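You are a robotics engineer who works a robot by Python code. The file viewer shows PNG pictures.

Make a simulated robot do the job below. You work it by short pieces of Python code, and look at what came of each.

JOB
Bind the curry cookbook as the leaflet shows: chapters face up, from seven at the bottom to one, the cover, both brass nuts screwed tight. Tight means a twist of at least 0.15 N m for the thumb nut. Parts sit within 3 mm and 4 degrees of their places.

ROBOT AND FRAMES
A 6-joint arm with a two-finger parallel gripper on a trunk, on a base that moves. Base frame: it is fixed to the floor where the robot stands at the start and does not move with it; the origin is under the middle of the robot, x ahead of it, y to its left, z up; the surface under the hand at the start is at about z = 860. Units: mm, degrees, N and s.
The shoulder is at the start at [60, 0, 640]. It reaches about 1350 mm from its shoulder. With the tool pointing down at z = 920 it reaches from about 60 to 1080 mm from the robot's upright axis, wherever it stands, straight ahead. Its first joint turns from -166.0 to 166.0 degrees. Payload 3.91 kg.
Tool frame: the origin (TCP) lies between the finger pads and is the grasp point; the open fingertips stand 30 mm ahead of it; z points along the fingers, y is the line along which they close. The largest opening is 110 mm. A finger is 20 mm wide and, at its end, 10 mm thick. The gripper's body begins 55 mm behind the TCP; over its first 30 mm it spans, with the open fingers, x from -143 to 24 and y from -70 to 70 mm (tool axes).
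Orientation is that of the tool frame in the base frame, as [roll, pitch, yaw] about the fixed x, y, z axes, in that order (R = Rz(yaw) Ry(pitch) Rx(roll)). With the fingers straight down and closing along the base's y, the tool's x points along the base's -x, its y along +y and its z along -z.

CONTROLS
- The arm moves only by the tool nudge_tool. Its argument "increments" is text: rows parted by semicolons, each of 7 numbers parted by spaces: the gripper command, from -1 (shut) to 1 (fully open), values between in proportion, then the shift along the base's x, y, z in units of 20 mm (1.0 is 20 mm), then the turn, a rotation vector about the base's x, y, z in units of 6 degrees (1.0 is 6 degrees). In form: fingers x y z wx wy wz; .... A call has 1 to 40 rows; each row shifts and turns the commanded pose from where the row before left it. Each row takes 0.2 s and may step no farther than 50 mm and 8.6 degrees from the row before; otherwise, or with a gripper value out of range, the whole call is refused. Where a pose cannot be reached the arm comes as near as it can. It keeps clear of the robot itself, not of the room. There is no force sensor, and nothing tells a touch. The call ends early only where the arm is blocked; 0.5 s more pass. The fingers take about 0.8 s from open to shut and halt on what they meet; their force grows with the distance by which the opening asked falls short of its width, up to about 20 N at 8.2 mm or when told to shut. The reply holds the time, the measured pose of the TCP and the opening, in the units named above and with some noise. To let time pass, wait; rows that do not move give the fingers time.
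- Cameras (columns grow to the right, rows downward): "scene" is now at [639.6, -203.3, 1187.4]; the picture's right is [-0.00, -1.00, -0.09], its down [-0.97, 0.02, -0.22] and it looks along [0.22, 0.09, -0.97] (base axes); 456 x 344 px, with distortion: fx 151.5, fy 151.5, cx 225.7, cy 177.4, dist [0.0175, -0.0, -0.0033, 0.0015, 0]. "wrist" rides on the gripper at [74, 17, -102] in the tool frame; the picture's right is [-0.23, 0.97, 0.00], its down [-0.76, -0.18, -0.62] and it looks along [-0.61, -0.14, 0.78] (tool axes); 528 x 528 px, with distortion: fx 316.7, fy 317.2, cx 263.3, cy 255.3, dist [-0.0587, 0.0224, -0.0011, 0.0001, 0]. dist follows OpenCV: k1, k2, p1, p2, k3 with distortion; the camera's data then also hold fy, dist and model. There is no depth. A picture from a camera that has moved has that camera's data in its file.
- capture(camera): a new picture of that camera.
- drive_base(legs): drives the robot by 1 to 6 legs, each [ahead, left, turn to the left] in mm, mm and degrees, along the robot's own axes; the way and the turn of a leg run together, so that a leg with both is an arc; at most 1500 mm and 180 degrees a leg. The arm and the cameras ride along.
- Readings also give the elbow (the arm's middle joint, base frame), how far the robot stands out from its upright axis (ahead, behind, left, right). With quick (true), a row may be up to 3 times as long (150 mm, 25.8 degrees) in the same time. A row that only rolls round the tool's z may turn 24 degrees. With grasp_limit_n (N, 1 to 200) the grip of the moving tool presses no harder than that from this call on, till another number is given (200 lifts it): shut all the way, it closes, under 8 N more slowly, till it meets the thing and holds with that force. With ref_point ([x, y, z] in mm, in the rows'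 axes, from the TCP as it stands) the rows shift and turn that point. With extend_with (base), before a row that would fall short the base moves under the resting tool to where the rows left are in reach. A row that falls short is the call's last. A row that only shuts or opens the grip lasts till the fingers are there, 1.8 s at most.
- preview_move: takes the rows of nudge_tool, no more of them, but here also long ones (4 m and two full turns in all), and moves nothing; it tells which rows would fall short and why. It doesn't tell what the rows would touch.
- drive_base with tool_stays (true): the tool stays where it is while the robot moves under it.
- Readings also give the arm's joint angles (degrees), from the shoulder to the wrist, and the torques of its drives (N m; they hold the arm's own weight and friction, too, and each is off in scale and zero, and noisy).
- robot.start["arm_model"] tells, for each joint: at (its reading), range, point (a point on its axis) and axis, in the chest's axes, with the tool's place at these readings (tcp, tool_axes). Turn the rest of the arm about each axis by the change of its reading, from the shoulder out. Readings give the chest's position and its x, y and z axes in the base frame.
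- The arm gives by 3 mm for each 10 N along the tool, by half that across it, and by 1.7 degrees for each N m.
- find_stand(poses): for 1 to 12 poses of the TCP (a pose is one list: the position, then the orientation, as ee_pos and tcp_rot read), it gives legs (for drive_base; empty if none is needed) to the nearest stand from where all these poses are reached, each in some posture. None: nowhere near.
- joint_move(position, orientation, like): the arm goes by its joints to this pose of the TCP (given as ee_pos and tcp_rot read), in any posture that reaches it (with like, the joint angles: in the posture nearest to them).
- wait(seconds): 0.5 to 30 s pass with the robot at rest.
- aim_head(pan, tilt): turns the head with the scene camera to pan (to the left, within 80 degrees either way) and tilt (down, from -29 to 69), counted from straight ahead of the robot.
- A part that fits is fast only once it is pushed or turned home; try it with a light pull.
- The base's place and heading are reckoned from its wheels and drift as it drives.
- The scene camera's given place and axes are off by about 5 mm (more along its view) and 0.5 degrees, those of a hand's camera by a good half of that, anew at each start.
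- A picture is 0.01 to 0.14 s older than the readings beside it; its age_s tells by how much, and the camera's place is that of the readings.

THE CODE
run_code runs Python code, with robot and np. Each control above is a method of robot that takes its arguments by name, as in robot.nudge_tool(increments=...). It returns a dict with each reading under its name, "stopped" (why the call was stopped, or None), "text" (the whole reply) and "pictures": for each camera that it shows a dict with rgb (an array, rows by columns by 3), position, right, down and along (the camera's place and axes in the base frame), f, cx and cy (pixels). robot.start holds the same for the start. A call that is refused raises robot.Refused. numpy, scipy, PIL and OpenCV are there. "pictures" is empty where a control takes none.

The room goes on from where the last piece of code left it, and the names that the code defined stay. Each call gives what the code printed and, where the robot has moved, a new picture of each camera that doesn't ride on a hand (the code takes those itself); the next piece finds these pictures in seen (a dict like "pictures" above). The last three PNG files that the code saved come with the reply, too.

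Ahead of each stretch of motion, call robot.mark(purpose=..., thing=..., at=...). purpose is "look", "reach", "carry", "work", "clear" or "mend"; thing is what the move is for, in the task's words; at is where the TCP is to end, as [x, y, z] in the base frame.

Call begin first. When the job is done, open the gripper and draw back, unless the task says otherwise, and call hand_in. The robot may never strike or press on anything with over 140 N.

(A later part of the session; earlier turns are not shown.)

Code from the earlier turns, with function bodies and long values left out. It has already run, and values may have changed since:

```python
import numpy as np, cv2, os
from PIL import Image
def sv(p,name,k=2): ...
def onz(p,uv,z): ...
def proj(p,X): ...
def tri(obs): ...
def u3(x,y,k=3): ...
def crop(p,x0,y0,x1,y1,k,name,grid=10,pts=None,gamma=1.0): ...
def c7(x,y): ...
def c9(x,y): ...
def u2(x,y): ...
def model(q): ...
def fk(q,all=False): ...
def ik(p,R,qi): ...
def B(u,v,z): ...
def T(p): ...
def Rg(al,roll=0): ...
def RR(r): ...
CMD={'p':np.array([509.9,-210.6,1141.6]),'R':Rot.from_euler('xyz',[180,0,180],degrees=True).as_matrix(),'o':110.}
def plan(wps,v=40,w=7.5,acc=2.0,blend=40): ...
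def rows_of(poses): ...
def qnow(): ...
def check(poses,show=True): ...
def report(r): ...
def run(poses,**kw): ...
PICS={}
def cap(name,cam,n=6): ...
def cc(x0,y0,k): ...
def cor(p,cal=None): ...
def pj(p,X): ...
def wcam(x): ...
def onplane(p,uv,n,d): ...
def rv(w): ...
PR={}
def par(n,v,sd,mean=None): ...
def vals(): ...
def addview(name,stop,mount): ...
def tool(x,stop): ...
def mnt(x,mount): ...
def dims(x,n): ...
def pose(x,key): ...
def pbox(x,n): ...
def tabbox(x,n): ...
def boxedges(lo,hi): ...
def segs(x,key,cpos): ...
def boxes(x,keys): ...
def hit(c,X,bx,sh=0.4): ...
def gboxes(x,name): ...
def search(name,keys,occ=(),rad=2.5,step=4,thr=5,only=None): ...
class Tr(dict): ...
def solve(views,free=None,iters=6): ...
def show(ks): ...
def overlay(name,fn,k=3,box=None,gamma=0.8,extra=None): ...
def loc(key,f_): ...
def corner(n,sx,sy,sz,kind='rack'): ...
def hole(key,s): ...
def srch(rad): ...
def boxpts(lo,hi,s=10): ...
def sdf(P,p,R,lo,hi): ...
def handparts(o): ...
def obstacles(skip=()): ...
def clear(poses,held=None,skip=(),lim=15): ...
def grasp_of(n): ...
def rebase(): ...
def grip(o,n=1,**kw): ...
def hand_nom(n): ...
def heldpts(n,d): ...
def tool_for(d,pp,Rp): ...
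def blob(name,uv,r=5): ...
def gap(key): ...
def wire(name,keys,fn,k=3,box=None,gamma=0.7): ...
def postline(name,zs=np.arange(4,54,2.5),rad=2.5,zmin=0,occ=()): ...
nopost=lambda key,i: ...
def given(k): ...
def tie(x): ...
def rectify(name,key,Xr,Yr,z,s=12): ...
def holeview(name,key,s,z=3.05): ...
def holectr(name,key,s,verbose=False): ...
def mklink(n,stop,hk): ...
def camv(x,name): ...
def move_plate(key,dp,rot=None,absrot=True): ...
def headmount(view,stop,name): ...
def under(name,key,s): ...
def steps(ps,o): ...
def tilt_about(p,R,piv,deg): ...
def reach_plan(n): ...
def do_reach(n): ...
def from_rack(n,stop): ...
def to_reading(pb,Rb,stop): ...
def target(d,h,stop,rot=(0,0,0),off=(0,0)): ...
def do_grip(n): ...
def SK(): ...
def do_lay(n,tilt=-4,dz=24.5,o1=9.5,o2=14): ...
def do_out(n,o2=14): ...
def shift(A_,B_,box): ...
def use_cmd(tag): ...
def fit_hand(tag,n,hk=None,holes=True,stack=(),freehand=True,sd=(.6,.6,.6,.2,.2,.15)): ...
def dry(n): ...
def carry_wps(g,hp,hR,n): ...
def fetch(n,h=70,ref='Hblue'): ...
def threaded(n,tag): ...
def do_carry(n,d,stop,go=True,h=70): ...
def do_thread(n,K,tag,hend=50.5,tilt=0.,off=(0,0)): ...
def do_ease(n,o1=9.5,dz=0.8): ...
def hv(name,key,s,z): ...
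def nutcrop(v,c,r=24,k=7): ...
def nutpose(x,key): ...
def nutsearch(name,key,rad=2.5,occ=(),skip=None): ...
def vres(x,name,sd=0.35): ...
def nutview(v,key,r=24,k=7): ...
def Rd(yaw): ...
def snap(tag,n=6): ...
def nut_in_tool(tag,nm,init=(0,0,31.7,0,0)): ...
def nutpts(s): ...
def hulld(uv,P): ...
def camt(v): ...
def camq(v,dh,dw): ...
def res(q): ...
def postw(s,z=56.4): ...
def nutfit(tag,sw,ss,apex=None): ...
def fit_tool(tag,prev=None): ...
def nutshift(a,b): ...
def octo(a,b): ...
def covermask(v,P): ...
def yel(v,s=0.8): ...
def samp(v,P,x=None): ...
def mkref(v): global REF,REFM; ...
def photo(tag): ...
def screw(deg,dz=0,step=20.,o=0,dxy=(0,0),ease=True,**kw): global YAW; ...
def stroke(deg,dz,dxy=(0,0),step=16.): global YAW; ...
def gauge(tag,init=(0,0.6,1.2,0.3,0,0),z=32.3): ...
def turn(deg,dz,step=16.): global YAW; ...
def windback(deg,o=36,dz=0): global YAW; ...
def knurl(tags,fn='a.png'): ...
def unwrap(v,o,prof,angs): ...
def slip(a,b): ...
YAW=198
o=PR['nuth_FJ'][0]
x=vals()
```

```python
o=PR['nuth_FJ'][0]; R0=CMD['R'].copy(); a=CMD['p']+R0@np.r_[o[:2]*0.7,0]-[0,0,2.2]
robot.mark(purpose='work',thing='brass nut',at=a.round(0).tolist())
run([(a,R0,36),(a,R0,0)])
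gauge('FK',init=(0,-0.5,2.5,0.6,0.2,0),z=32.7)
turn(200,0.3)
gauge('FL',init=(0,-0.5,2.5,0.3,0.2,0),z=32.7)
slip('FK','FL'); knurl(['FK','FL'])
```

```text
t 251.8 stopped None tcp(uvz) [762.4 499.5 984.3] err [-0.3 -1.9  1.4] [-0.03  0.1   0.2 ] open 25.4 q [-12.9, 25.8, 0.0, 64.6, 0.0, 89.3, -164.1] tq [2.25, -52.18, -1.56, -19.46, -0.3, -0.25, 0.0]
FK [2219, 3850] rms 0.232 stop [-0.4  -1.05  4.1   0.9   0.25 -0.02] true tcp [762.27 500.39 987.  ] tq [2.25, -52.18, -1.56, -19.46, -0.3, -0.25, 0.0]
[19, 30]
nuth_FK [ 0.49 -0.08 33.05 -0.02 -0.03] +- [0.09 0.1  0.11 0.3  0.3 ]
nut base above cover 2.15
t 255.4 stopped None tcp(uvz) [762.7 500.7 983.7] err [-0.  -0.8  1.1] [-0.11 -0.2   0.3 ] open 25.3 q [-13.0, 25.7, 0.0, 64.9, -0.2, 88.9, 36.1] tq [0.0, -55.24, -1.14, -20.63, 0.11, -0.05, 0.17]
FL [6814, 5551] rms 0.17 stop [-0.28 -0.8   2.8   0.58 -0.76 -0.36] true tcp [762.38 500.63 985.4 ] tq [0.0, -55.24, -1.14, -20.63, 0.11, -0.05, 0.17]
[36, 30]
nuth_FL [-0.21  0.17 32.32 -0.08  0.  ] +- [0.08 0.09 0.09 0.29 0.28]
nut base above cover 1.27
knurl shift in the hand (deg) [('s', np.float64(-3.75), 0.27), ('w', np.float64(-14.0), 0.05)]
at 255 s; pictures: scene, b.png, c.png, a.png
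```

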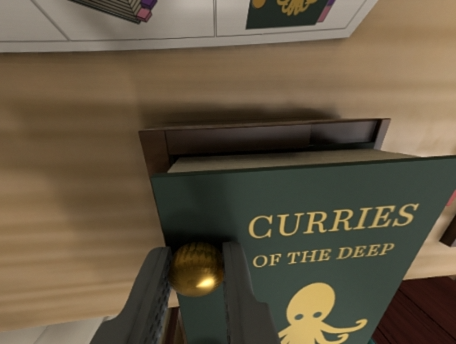

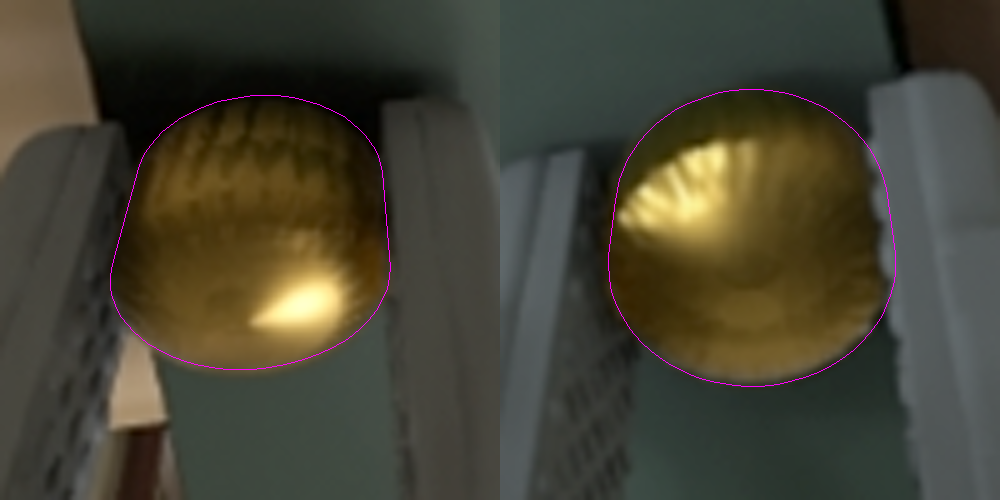

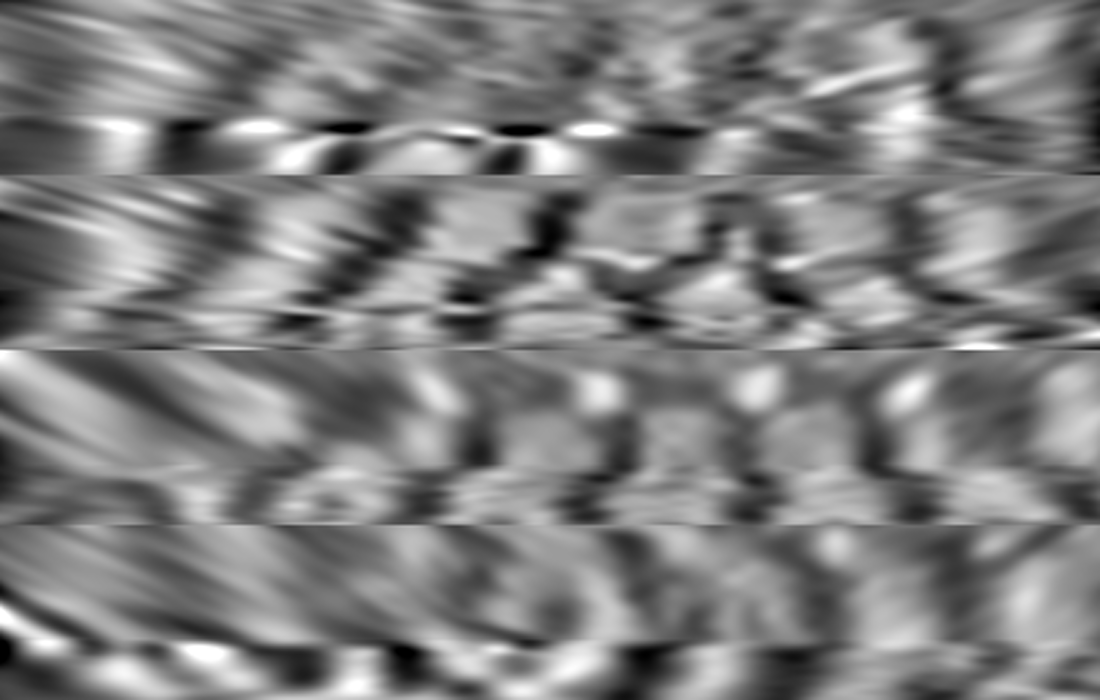

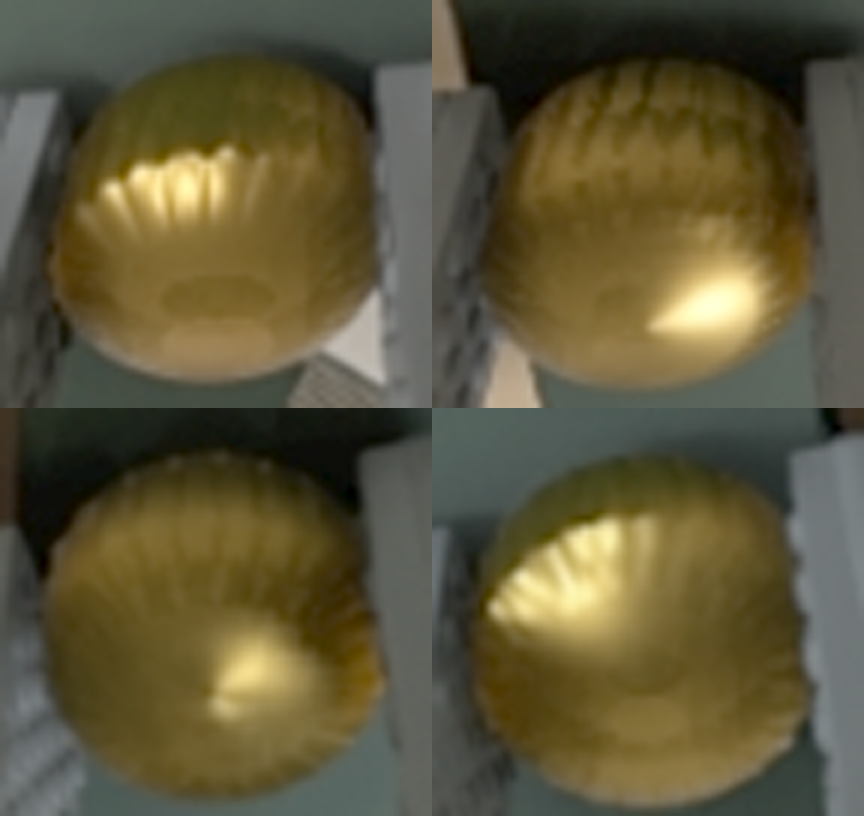

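```python
turn(25,0,step=8.)
gauge('FM',init=(0,-0.5,2.5,0.3,0.2,0),z=32.5)
slip('FL','FM'); knurl(['FL','FM'])
```

```text
t 257.0 stopped None tcp(uvz) [763.  500.4 983.8] err [ 0.3 -1.1  1.2] [-0.22 -0.22  0.4 ] open 24.6 q [-13.0, 25.8, 0.0, 64.7, -0.3, 89.2, 60.8] tq [-0.43, -56.81, -0.9, -20.96, 0.25, -0.47, 0.12]
FM [11093, 4738] rms 0.198 stop [-0.44 -1.16  2.02 -0.18 -0.58 -0.08] true tcp [762.22 500.28 984.62] tq [-0.43, -56.81, -0.9, -20.96, 0.25, -0.47, 0.12]
[34, 31]
nuth_FM [ 0.27  0.34 32.76 -0.01 -0.11] +- [0.08 0.08 0.09 0.29 0.29]
nut base above cover 0.06
knurl shift in the hand (deg) [('s', np.float64(-9.75), 0.36), ('w', np.float64(-11.5), 0.3)]
at 257 s; pictures: scene, b.png, c.png, a.png
```

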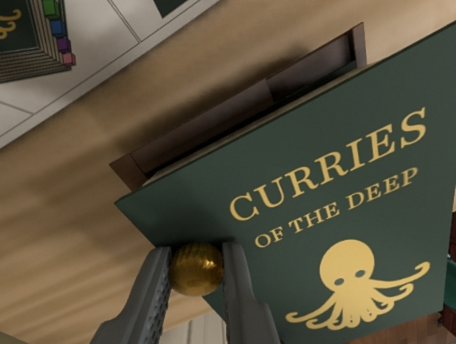

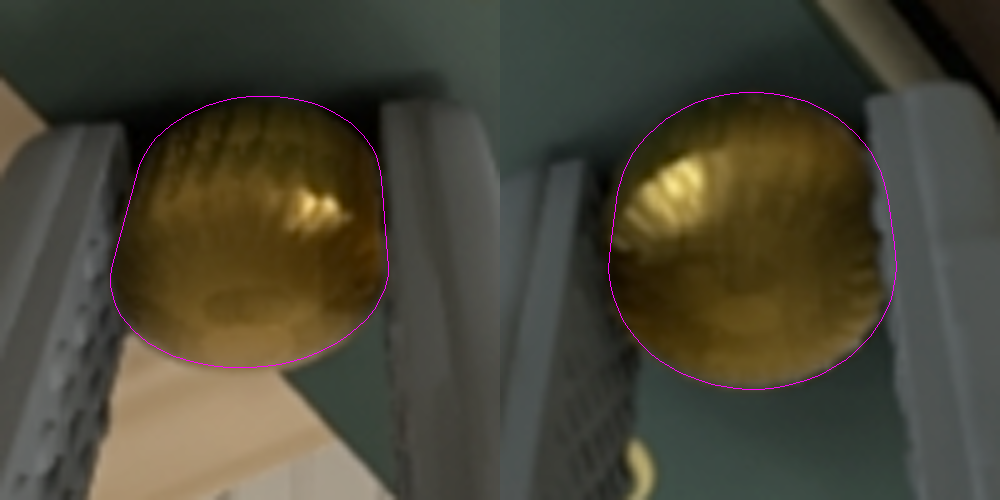

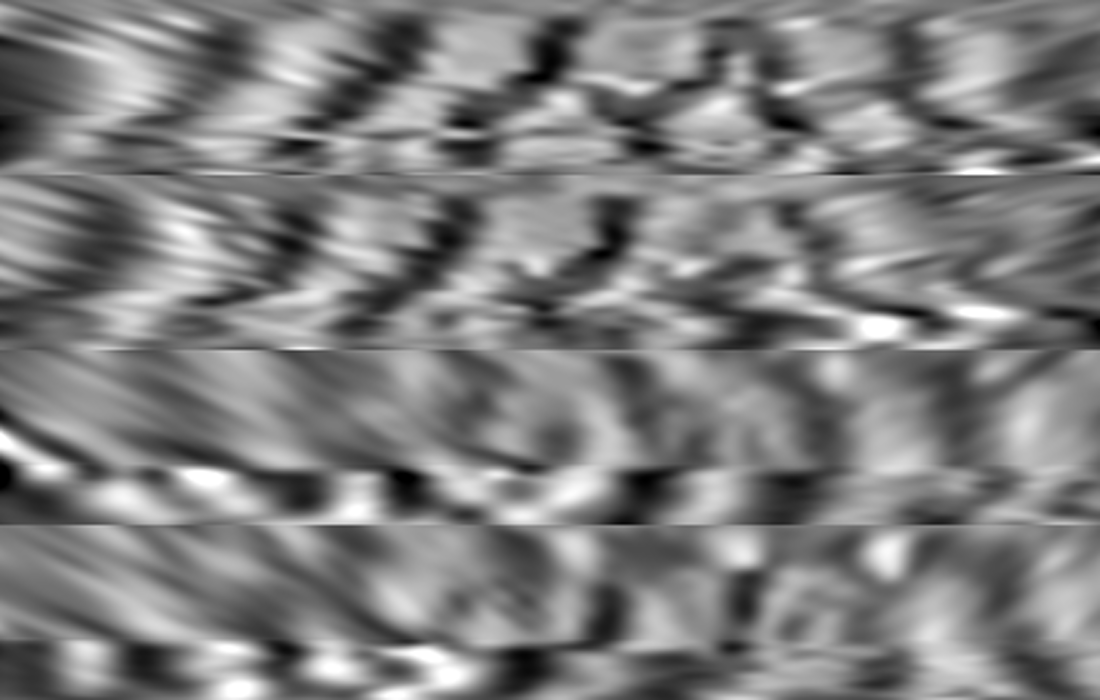

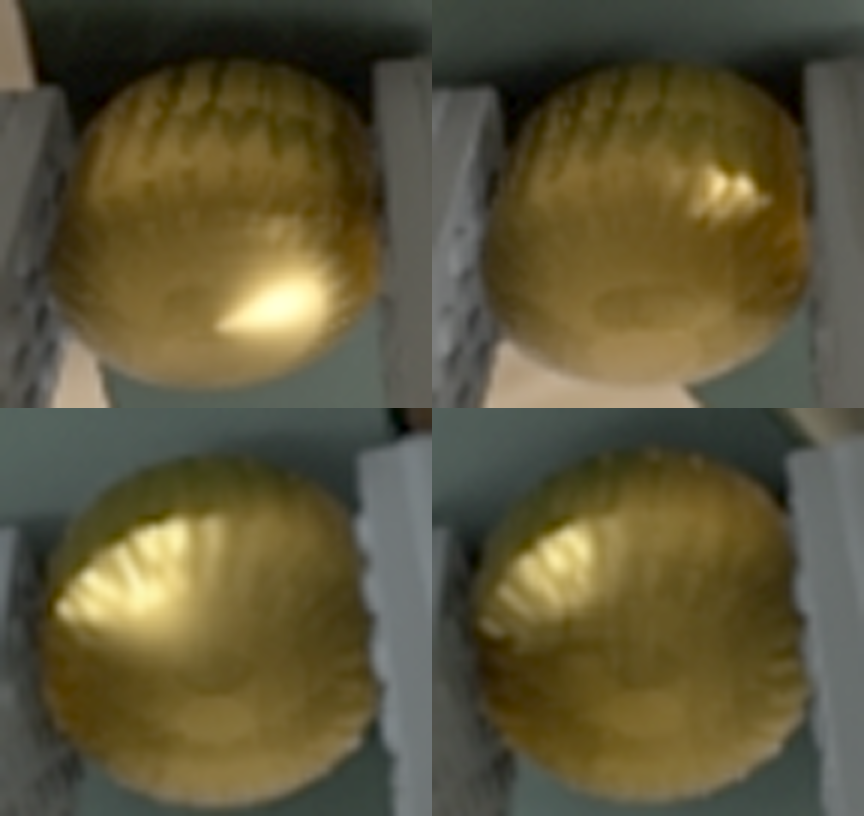

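```python
R0=CMD['R'].copy(); c0=CMD['p'].copy()
end=B(620,400,1150)
pl=plan([(c0+[0,0,45],R0,40,0.6),(end,Rd(-10),110)])
pl=[(a,b,max(40,o)) for a,b,o in pl]
check(pl); clear(pl,lim=30)
robot.mark(purpose='clear',thing='brass nut',at=end.round(0).tolist())
run([(c0,R0,40)]+pl); YAW=-10
snap('Z')
sv(PICS['Zs'],'a.png',3); sv(PICS['Zw'],'b.png',2)
```

```text
rows 10 qmin [-13.  10.  60.  -0.  89.  44.] qmax [-13.  27.  70.  -0. 100.  61.] max step [0. 3. 2. 0. 2. 3.]
clearance [(2.3, 'fing', 'stack', 0), (15.9, 'fing', 'post1', 0)]
t 259.9 stopped None tcp(uvz) [ 618.7  399.4 1152.7] err [-1.3 -0.6  2.7] [-0.12 -0.08  0.1 ] open 109.9 q [-12.8, 9.5, 0.0, 70.2, -0.3, 100.1, 43.8] tq [-0.44, -36.49, -1.36, -19.06, -0.22, 0.05, 0.03]
at 260 s; pictures: scene, a.png, b.png
```

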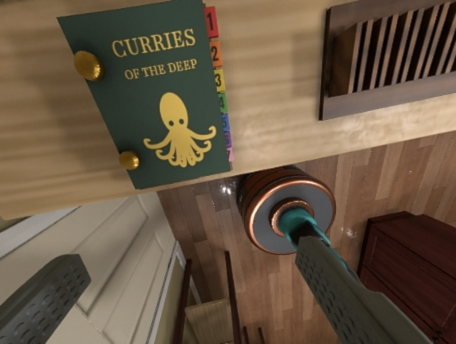

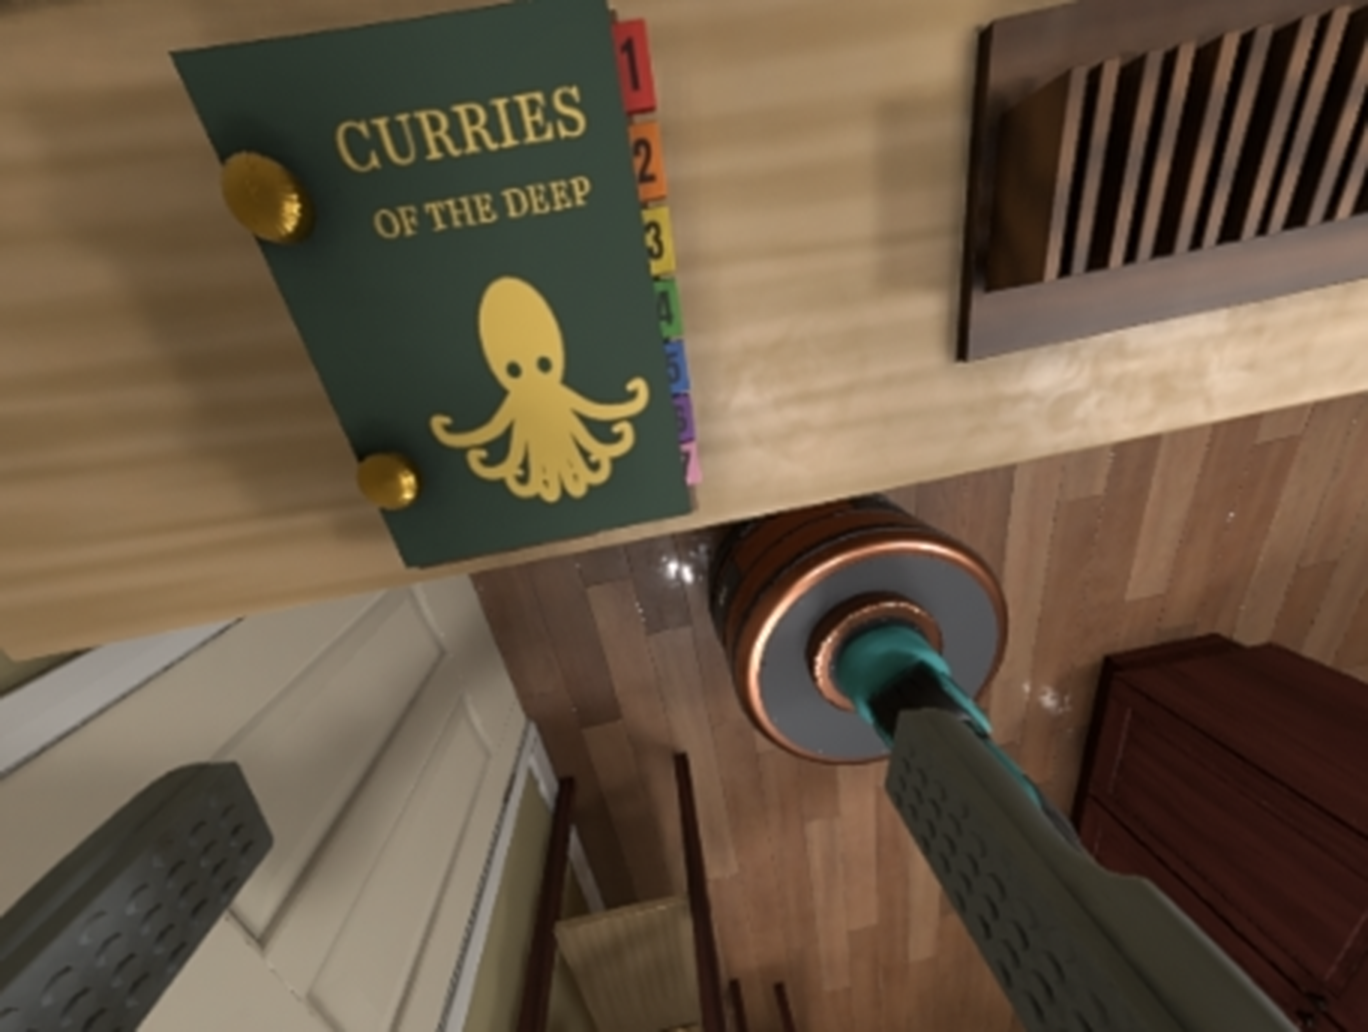

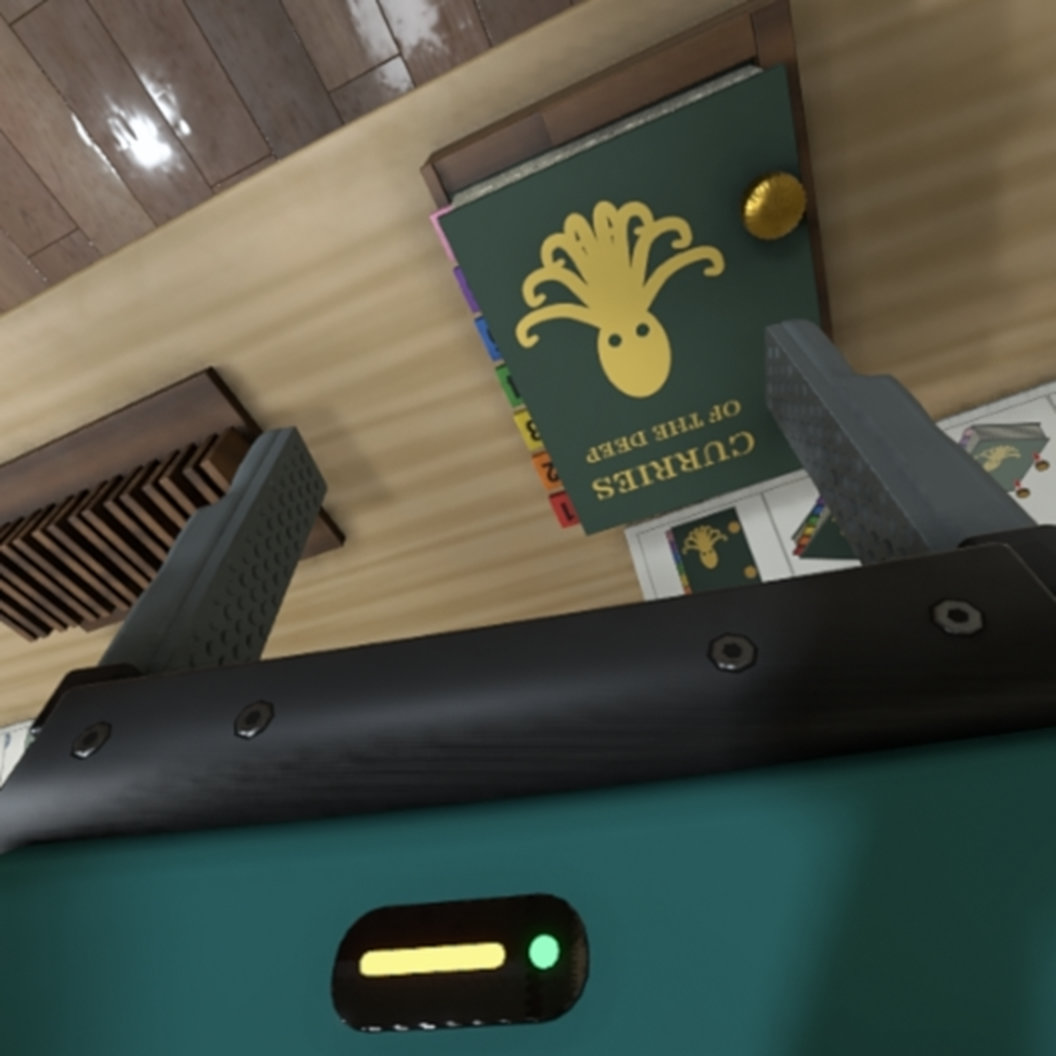

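```python
try:
    photo('Z',)
except Exception as e: print('photo',repr(e))
x=vals(); O=obstacles()
def drawbox(im,c,p,R,lo,hi,k,col):
    V=np.array([[a,b,hi[2]] for a,b in ((lo[0],lo[1]),(hi[0],lo[1]),(hi[0],hi[1]),(lo[0],hi[1]))])@R.T+p
    for i in range(4):
        X=V[i]+np.outer(np.linspace(0,1,40),V[(i+1)%4]-V[i])
        for u,v in pj(c,X): cv2.circle(im,(int((u+.5)*k),int((v+.5)*k)),1,col,-1)
outs=[]
for v,k in (('Zs',2),('Zw',2)):
    c=camv(x,v); im=np.ascontiguousarray(cv2.resize(PICS[v]['rgb'],None,fx=k,fy=k,interpolation=cv2.INTER_CUBIC))
    drawbox(im,c,*O['stack'],k,(255,0,255)); drawbox(im,c,*O['rack'],k,(0,255,255))
    for s in (-1,1):
        q=postw(s); an=np.radians(np.arange(0,360,12))
        for u,w in pj(c,np.c_[q[0]+12.7*np.cos(an),q[1]+12.7*np.sin(an),np.full(30,960.)]): cv2.circle(im,(int((u+.5)*k),int((w+.5)*k)),1,(255,255,255),-1)
    outs.append(im)
Image.fromarray(outs[0]).save('a.png'); Image.fromarray(outs[1]).save('b.png')
crop(PICS['FIs'],340,55,456,175,8,'c.png',grid=0,gamma=0.55)
```

```text
Z [11231, 5519] rms 0.189 stop [-8.59  1.74 -1.53 -0.39 -2.68 -0.56] true tcp [ 611.41  401.74 1148.47] tq [-0.44, -36.49, -1.36, -19.06, -0.22, 0.05, 0.03]
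at 260 s; pictures: a.png, b.png, c.png
```

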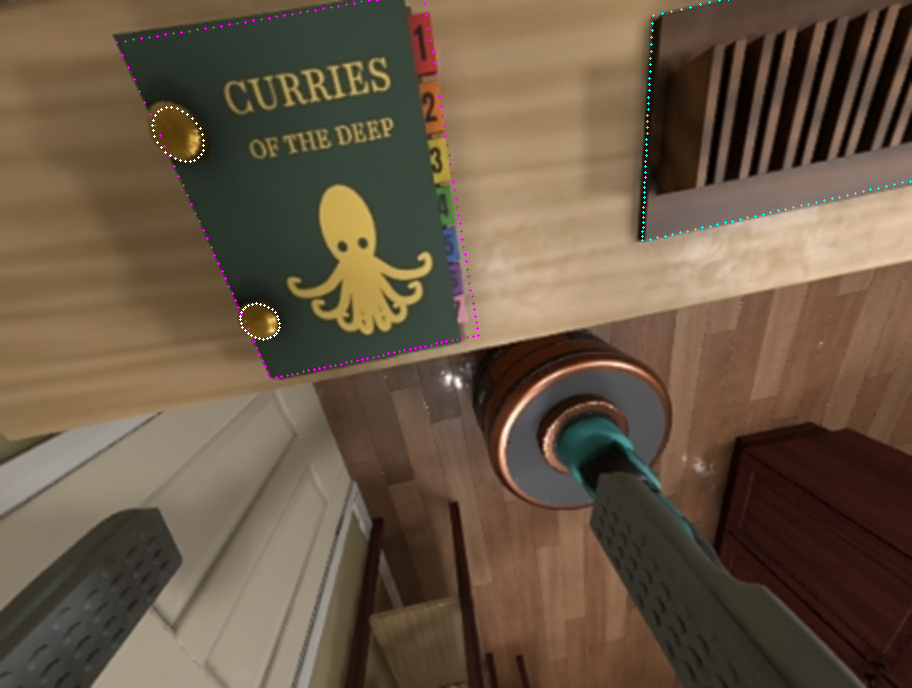

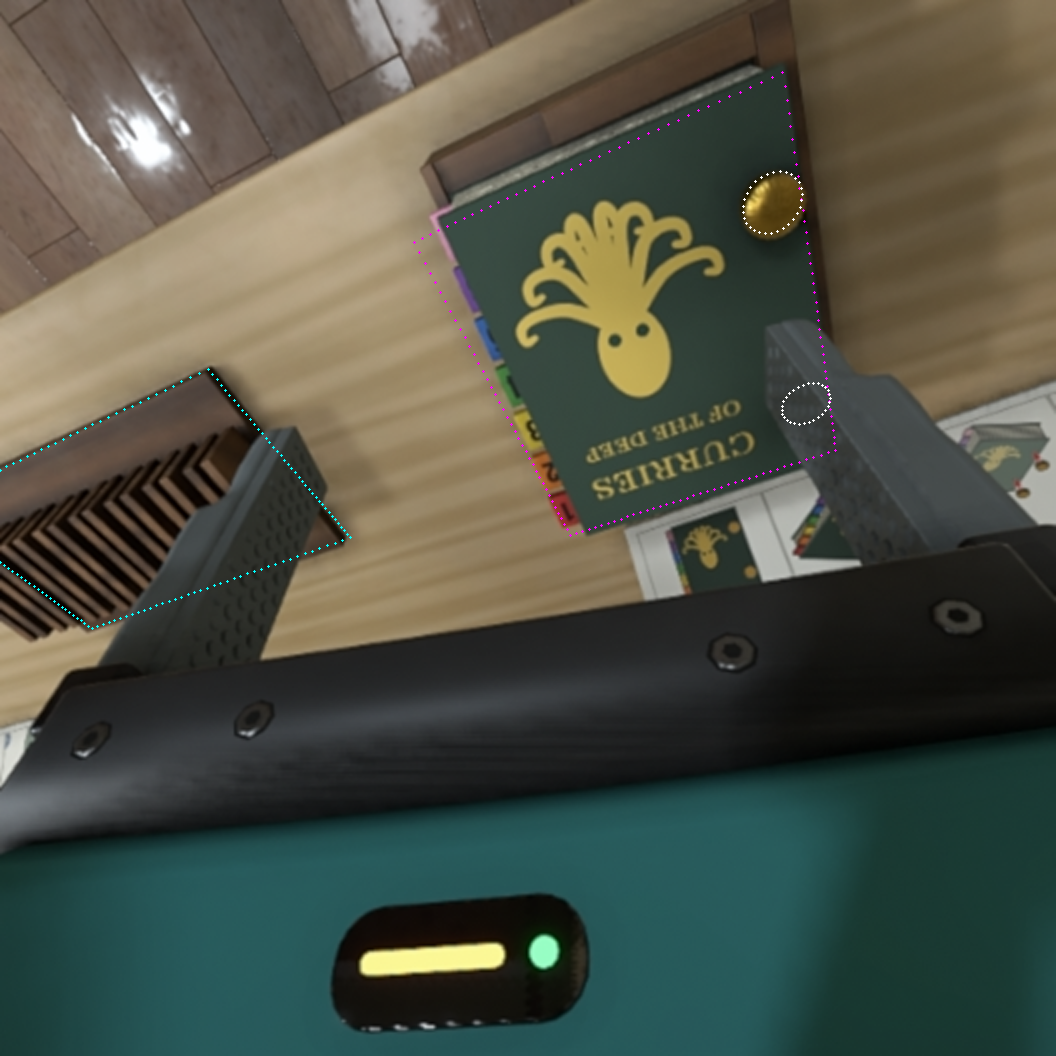

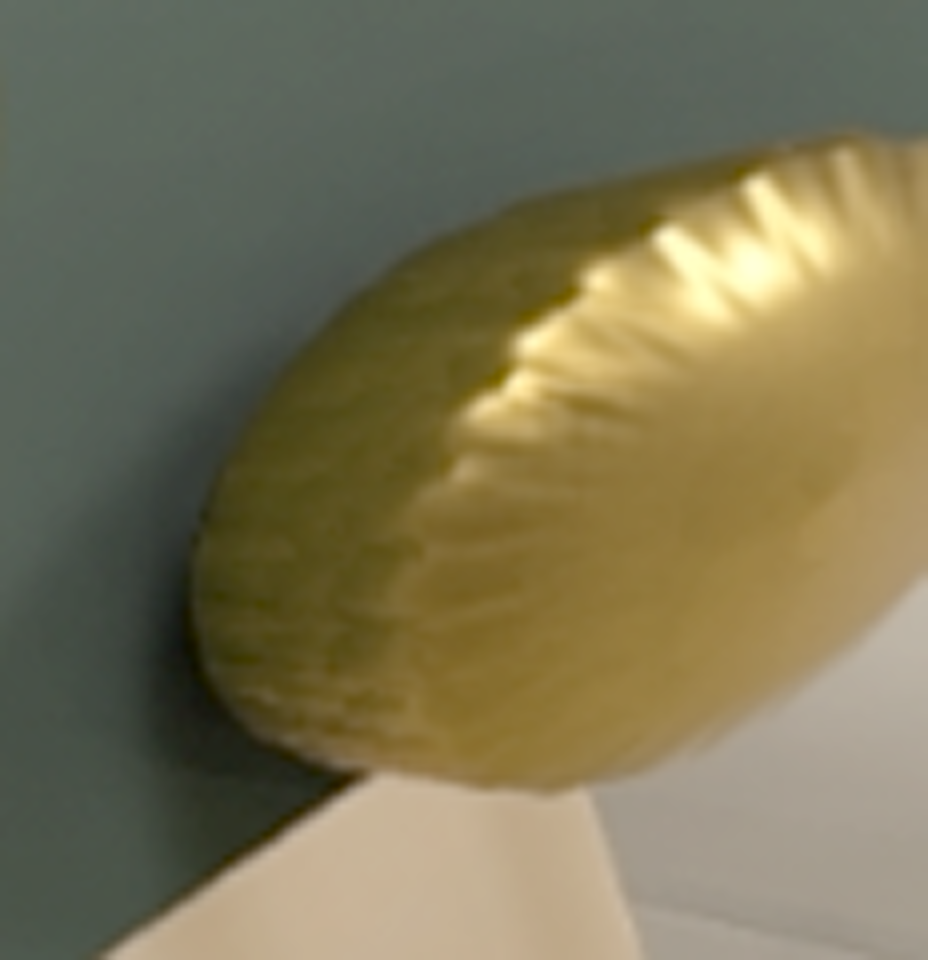

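Request:
hand_in()

```text
Handed in.
```

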